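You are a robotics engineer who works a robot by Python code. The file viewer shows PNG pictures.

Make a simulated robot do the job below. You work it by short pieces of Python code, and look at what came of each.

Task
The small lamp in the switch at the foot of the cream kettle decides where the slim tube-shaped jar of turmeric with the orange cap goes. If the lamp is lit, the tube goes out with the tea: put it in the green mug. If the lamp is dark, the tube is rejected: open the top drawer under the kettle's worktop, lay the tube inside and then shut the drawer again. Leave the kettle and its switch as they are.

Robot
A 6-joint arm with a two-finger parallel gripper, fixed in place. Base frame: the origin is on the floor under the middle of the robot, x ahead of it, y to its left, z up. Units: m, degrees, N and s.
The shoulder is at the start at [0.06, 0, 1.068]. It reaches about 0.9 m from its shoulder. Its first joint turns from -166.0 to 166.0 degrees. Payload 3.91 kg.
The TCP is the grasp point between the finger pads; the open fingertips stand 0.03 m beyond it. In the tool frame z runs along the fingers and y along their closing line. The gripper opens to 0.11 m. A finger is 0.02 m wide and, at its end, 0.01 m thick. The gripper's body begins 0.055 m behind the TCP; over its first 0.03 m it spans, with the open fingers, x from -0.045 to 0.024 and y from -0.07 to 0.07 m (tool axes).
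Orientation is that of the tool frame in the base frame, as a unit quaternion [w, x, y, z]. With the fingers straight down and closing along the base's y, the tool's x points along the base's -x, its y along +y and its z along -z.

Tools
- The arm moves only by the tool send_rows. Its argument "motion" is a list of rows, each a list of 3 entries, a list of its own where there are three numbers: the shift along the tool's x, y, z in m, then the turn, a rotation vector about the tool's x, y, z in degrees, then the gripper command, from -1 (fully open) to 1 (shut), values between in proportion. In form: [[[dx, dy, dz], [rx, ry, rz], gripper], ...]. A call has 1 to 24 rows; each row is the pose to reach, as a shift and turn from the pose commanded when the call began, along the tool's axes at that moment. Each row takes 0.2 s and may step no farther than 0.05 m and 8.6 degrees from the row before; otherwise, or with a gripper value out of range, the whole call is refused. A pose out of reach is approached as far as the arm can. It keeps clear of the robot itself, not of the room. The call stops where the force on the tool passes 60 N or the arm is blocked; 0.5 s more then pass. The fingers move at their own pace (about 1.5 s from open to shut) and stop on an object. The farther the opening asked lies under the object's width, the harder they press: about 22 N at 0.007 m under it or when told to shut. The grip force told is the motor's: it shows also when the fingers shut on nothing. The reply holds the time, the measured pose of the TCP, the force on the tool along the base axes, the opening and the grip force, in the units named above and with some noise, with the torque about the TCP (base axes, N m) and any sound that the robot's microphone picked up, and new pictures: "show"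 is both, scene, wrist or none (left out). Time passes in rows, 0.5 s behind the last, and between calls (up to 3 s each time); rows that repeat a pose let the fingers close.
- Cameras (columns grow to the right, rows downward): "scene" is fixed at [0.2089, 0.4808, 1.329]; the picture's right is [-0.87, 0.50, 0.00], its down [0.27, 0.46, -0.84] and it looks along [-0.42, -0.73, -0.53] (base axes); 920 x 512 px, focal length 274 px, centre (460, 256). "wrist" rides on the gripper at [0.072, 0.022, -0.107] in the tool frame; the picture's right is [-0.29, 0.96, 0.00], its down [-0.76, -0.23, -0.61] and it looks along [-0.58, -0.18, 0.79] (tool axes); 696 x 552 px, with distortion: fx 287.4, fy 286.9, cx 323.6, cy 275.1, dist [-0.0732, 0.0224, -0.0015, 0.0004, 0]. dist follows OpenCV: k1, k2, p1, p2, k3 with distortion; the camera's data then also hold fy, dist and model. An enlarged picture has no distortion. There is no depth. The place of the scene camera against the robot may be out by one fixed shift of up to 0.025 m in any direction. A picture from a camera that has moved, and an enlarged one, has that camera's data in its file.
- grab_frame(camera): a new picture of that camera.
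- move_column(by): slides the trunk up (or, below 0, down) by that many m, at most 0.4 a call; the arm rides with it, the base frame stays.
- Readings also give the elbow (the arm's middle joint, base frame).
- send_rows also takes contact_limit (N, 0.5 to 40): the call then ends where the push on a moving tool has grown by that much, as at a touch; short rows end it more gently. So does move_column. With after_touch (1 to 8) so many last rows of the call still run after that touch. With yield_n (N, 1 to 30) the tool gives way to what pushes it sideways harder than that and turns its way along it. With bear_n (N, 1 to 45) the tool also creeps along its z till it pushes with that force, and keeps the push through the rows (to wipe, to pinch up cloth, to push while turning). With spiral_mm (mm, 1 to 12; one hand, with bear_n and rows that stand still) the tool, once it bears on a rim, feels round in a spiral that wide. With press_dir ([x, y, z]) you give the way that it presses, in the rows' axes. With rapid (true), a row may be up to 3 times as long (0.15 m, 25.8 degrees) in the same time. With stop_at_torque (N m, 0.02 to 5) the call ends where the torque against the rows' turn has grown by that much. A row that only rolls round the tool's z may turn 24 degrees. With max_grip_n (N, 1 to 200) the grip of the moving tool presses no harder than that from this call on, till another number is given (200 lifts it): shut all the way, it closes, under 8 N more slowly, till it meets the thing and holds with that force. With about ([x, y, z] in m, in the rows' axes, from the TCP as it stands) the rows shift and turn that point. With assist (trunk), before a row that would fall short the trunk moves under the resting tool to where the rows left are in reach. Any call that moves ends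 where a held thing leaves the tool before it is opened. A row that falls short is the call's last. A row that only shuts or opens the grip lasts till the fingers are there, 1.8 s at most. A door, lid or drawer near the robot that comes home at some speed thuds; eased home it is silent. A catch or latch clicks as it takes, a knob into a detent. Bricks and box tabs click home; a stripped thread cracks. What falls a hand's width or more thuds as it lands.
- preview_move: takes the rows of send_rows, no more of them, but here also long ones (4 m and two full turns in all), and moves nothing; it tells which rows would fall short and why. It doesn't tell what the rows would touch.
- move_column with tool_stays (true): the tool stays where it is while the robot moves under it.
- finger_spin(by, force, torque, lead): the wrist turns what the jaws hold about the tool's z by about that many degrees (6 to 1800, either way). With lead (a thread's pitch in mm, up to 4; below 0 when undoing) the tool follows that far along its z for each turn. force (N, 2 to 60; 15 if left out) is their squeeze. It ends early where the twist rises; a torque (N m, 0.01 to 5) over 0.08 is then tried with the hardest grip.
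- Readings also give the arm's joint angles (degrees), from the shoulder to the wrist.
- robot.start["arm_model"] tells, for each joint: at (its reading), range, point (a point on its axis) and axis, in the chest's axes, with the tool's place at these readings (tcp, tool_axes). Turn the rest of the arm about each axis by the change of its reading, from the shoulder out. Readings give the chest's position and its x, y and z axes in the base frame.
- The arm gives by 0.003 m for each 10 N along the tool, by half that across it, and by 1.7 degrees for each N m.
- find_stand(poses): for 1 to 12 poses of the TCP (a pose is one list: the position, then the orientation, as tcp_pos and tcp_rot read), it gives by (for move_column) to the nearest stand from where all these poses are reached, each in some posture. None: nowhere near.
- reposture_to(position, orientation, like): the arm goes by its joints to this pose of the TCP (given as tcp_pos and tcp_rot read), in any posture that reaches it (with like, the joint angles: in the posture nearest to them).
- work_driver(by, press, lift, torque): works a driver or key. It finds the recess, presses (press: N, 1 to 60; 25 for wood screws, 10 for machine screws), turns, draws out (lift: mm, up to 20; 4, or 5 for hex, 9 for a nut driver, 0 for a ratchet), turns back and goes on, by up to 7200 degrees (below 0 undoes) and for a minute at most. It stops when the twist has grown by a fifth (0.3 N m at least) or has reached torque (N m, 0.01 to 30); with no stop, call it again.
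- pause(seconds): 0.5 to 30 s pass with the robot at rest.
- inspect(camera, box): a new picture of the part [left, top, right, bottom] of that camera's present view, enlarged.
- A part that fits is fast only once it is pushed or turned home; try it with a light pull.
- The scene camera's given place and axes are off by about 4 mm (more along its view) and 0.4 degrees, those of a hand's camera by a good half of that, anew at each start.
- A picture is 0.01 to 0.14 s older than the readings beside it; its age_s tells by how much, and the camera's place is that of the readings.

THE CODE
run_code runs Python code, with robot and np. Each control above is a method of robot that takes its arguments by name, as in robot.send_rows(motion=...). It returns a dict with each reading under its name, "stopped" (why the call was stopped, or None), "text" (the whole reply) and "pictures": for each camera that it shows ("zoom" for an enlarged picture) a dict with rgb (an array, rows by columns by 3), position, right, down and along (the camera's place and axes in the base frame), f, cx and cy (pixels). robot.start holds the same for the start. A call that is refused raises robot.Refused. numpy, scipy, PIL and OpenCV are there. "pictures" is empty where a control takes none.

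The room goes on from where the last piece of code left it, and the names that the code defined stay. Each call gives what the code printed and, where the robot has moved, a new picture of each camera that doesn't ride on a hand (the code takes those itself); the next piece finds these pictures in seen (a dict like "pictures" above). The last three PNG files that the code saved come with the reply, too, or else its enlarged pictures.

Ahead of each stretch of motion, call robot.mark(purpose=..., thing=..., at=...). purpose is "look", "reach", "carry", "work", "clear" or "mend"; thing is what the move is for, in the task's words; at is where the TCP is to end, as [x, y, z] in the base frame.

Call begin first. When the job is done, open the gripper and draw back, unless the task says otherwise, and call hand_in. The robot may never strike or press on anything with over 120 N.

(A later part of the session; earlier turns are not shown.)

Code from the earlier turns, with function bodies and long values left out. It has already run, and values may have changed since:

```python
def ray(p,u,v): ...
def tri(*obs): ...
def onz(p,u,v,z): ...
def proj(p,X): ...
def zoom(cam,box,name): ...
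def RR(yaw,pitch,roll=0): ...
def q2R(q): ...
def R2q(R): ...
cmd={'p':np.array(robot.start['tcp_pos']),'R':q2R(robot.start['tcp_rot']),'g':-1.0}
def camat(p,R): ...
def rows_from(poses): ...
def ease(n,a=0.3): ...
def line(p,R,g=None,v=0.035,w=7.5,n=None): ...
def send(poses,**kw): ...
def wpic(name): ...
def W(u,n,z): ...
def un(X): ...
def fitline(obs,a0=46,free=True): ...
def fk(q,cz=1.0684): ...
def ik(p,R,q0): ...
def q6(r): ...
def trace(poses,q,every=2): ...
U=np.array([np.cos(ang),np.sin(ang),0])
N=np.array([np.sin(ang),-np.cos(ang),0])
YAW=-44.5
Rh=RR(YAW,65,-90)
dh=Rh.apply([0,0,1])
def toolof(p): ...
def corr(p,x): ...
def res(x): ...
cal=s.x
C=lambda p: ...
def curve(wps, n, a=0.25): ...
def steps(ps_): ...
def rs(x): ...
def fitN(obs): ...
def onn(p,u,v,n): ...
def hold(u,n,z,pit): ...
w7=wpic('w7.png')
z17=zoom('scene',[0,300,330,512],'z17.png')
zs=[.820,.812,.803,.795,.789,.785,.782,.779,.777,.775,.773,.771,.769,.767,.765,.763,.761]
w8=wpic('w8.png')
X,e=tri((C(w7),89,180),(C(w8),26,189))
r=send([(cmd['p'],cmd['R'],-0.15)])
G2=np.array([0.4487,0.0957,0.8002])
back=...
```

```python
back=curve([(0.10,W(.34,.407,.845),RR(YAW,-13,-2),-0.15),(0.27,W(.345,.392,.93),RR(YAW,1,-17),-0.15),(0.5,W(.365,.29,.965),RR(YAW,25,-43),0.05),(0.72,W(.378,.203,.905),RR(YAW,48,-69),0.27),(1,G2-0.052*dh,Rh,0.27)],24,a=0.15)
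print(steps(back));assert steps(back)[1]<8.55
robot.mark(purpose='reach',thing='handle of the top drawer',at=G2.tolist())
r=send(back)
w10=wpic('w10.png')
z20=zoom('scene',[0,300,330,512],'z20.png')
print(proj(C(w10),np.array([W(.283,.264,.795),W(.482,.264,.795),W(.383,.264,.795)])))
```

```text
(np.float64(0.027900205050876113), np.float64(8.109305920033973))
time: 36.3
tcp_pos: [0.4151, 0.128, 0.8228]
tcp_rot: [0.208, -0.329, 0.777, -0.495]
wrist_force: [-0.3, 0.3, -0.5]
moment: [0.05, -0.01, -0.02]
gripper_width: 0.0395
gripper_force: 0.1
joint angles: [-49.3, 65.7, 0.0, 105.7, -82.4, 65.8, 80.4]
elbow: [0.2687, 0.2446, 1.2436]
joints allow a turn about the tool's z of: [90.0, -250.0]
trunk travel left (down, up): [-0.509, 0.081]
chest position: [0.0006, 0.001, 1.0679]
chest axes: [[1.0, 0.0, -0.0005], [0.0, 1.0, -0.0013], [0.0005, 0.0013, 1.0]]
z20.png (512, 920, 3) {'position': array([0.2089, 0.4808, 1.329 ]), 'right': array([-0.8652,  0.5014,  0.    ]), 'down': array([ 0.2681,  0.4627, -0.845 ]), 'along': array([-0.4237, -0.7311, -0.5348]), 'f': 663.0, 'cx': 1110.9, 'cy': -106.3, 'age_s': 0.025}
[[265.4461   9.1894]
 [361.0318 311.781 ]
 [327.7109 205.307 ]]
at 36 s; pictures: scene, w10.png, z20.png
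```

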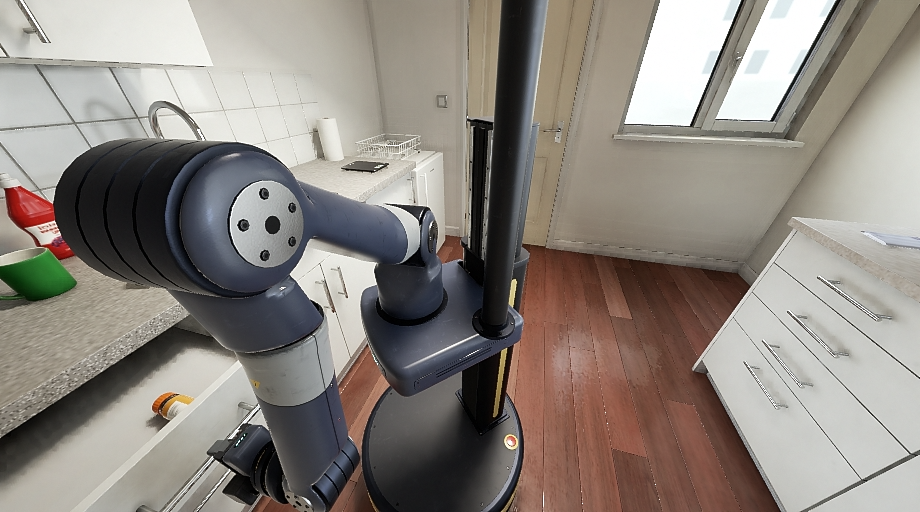

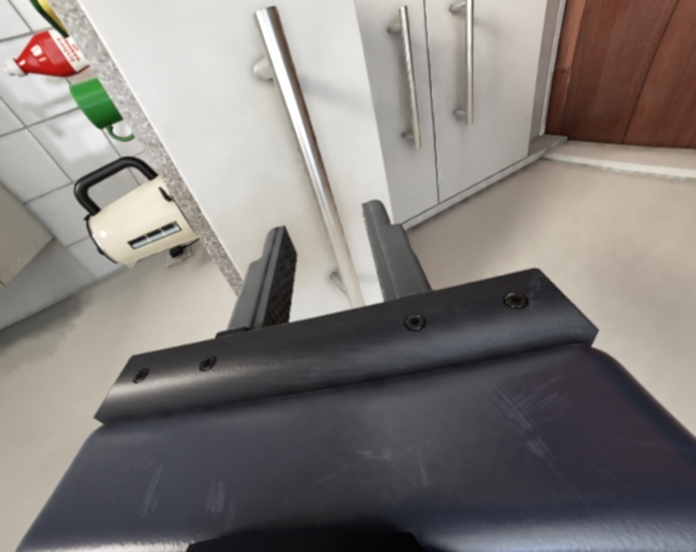

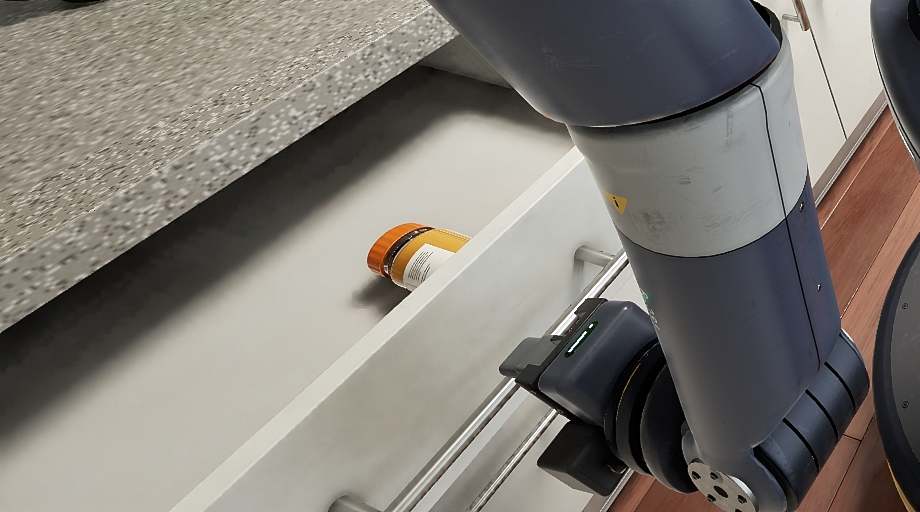

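```python
r=send(line(G2,Rh,0.27,v=0.02))
assert not r['stopped'] and np.linalg.norm(r['wrist_force'])<4
r=send([(G2,Rh,1.0)])
assert 0.008<r['gripper_width']<0.016
w11=wpic('w11.png')
G3=np.array([0.6401,-0.0958,0.8003])+0.0025*N-0.0005*U
robot.mark(purpose='work',thing='top drawer: push it shut',at=G3.tolist())
t=(np.arange(24)+1)/24;ss=3*t**2-2*t**3
r=send([(G2+(G3-G2)*s_,Rh,1.0) for s_ in ss])
print(un(r['tcp_pos']),un([0.6401,-0.0958,0.7998]),un(r['wrist_force']))
w12=wpic('w12.png')
```

```text
time: 37.5
tcp_pos: [0.4485, 0.096, 0.8009]
tcp_rot: [0.207, -0.328, 0.777, -0.495]
wrist_force: [-0.2, 1.3, -0.3]
moment: [-0.01, 0.04, 0.01]
gripper_width: 0.0395
gripper_force: 0.0
joint angles: [-41.4, 69.3, 0.0, 103.7, -90.9, 64.6, 82.2]
elbow: [0.3092, 0.2163, 1.2247]
joints allow a turn about the tool's z of: [90.0, -250.0]
trunk travel left (down, up): [-0.509, 0.081]
chest position: [0.0008, 0.0008, 1.0679]
chest axes: [[1.0, 0.0001, -0.0008], [-0.0001, 1.0, -0.0011], [0.0008, 0.0011, 1.0]]
time: 38.2
tcp_pos: [0.4484, 0.0961, 0.8011]
tcp_rot: [0.208, -0.326, 0.778, -0.495]
wrist_force: [-0.7, 0.3, 1.3]
mean force: [0.0, -0.03, -0.16]
moment: [0.12, -0.11, -0.09]
gripper_width: 0.0123
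gripper_force: 21.4
joint angles: [-41.4, 69.3, 0.0, 103.7, -90.8, 64.6, 82.3]
elbow: [0.3092, 0.2163, 1.2247]
joints allow a turn about the tool's z of: [90.0, -250.0]
trunk travel left (down, up): [-0.509, 0.081]
chest position: [0.0007, 0.0009, 1.0679]
chest axes: [[1.0, 0.0, -0.0007], [0.0, 1.0, -0.0012], [0.0007, 0.0012, 1.0]]
time: 43.2
tcp_pos: [0.6396, -0.0951, 0.8005]
tcp_rot: [0.207, -0.326, 0.779, -0.494]
wrist_force: [-7.7, 7.6, -0.6]
moment: [0.21, -0.18, -0.05]
gripper_width: 0.0122
gripper_force: 21.7
joint angles: [-4.2, 72.4, 0.0, 83.3, -118.5, 50.7, 66.6]
elbow: [0.3992, 0.0236, 1.209]
joints allow a turn about the tool's z of: [100.0, -230.0]
trunk travel left (down, up): [-0.509, 0.081]
chest position: [0.0006, 0.0007, 1.0679]
chest axes: [[1.0, 0.0004, -0.0007], [-0.0004, 1.0, -0.001], [0.0007, 0.001, 1.0]]
heard: click
[0.3805 0.5229 0.8005] [0.3803 0.5237 0.7998] [  0.0237 -10.8189  -0.6   ]
at 43 s; pictures: scene, w11.png, w12.png
```

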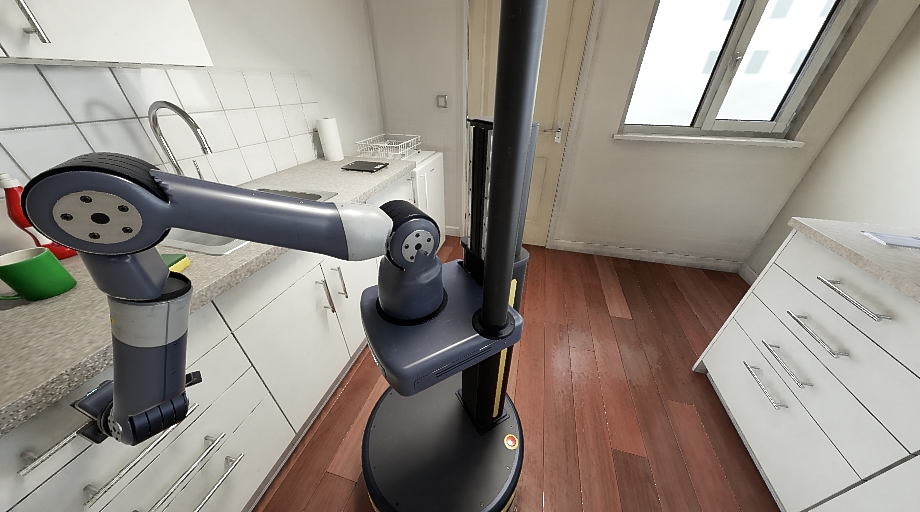

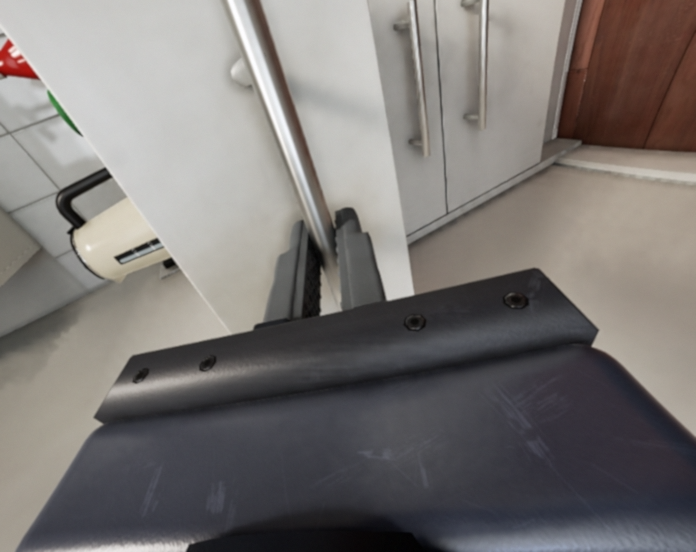

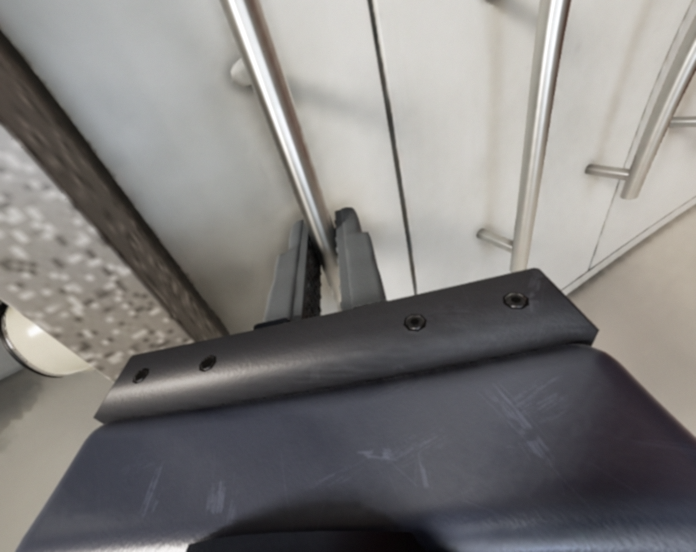

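```python
End=G3-0.16*dh
robot.mark(purpose='clear',thing='handle of the top drawer',at=End.tolist())
r=send([(G3,Rh,0.36)])
assert r['gripper_width']>0.028
r=send(curve([(0.35,G3-0.056*dh,Rh,0.3),(1,End,Rh,-1)],9,a=0.3))
w13=wpic('w13.png')
z21=zoom('scene',[0,330,280,512],'z21.png')
z22=zoom('scene',[0,200,200,360],'z22.png')
print(proj(C(w13),cal[15:21].reshape(2,3)))
```

```text
time: 44.9
tcp_pos: [0.6394, -0.0965, 0.8007]
tcp_rot: [0.207, -0.326, 0.779, -0.494]
wrist_force: [-0.9, -0.1, 0.6]
mean force: [-0.67, 0.71, -0.13]
moment: [-0.01, -0.01, -0.01]
gripper_width: 0.0349
gripper_force: 0.0
joint angles: [-4.3, 72.3, 0.0, 83.4, -118.5, 50.6, 66.5]
elbow: [0.3966, 0.0267, 1.209]
joints allow a turn about the tool's z of: [100.0, -240.0]
trunk travel left (down, up): [-0.508, 0.082]
chest position: [0.0015, 0.0008, 1.0677]
chest axes: [[1.0, -0.0001, -0.0011], [0.0001, 1.0, -0.0005], [0.0011, 0.0005, 1.0]]
time: 47.0
tcp_pos: [0.5369, 0.0035, 0.8683]
tcp_rot: [0.208, -0.327, 0.778, -0.495]
wrist_force: [-1.0, -0.7, -0.2]
moment: [-0.01, 0.01, 0.01]
gripper_width: 0.11
gripper_force: 0.1
joint angles: [-21.1, 58.5, 0.0, 103.7, -105.4, 58.9, 71.1]
elbow: [0.335, 0.1061, 1.2844]
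joints allow a turn about the tool's z of: [100.0, -240.0]
trunk travel left (down, up): [-0.508, 0.082]
chest position: [0.0011, 0.0012, 1.0677]
chest axes: [[1.0, 0.0, -0.0009], [0.0, 1.0, -0.0008], [0.0009, 0.0008, 1.0]]
z21.png (512, 920, 3) {'position': array([0.2089, 0.4808, 1.329 ]), 'right': array([-0.8652,  0.5014,  0.    ]), 'down': array([ 0.2681,  0.4627, -0.845 ]), 'along': array([-0.4237, -0.7311, -0.5348]), 'f': 772.3, 'cx': 1294.1, 'cy': -208.2, 'age_s': 0.031}
z22.png (512, 920, 3) {'position': array([0.2089, 0.4808, 1.329 ]), 'right': array([-0.8652,  0.5014,  0.    ]), 'down': array([ 0.2681,  0.4627, -0.845 ]), 'along': array([-0.4237, -0.7311, -0.5348]), 'f': 878.5, 'cx': 1472.0, 'cy': 179.2, 'age_s': 0.031}
[[291.8008  30.8337]
 [353.742  247.555 ]]
at 47 s; pictures: scene, w13.png, z21.png, z22.png
```

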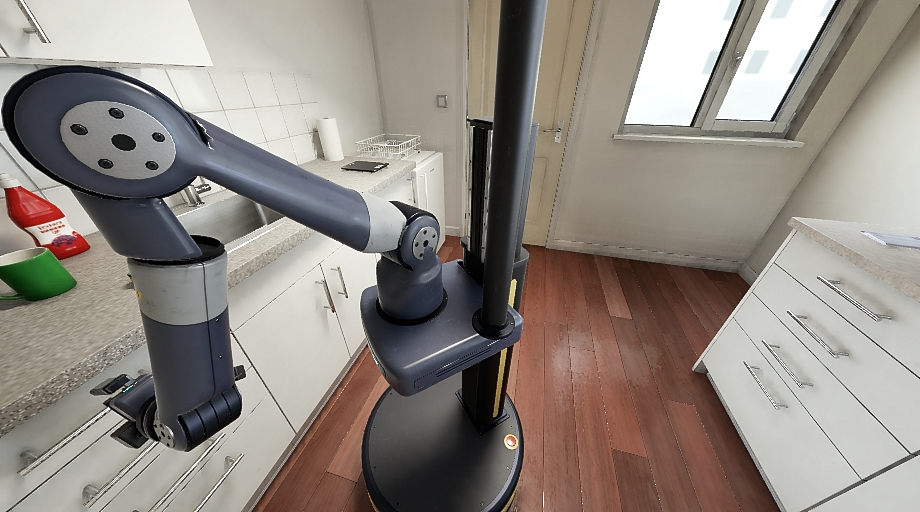

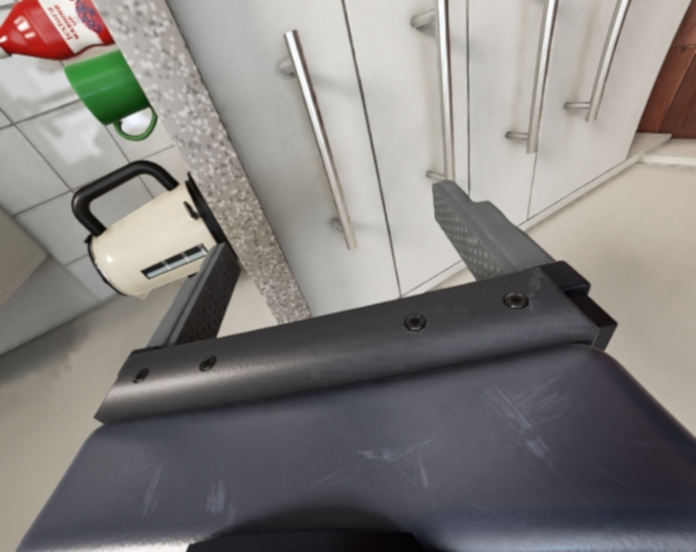

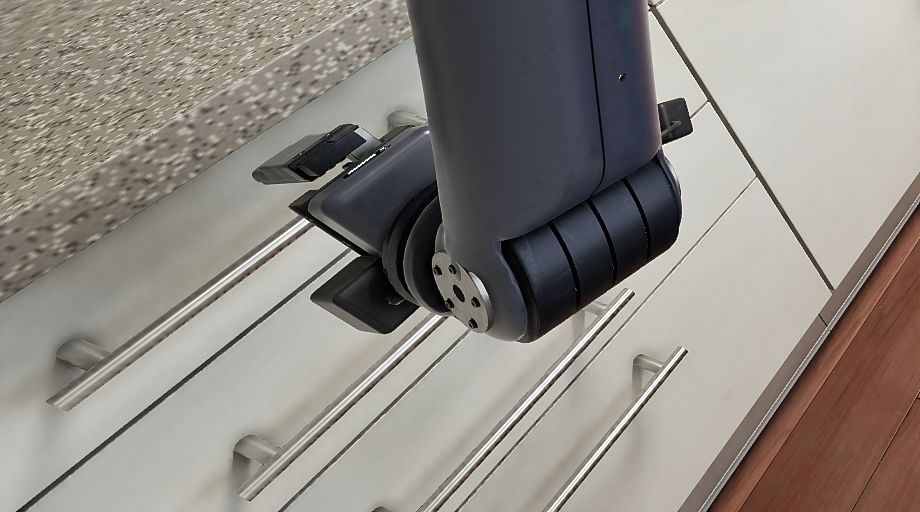

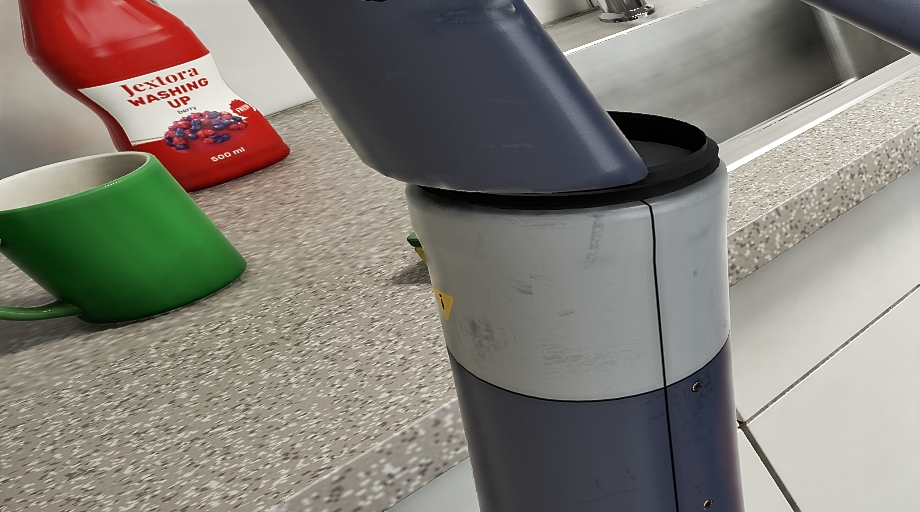

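Request:
hand_in()

```text
Handed in.
```

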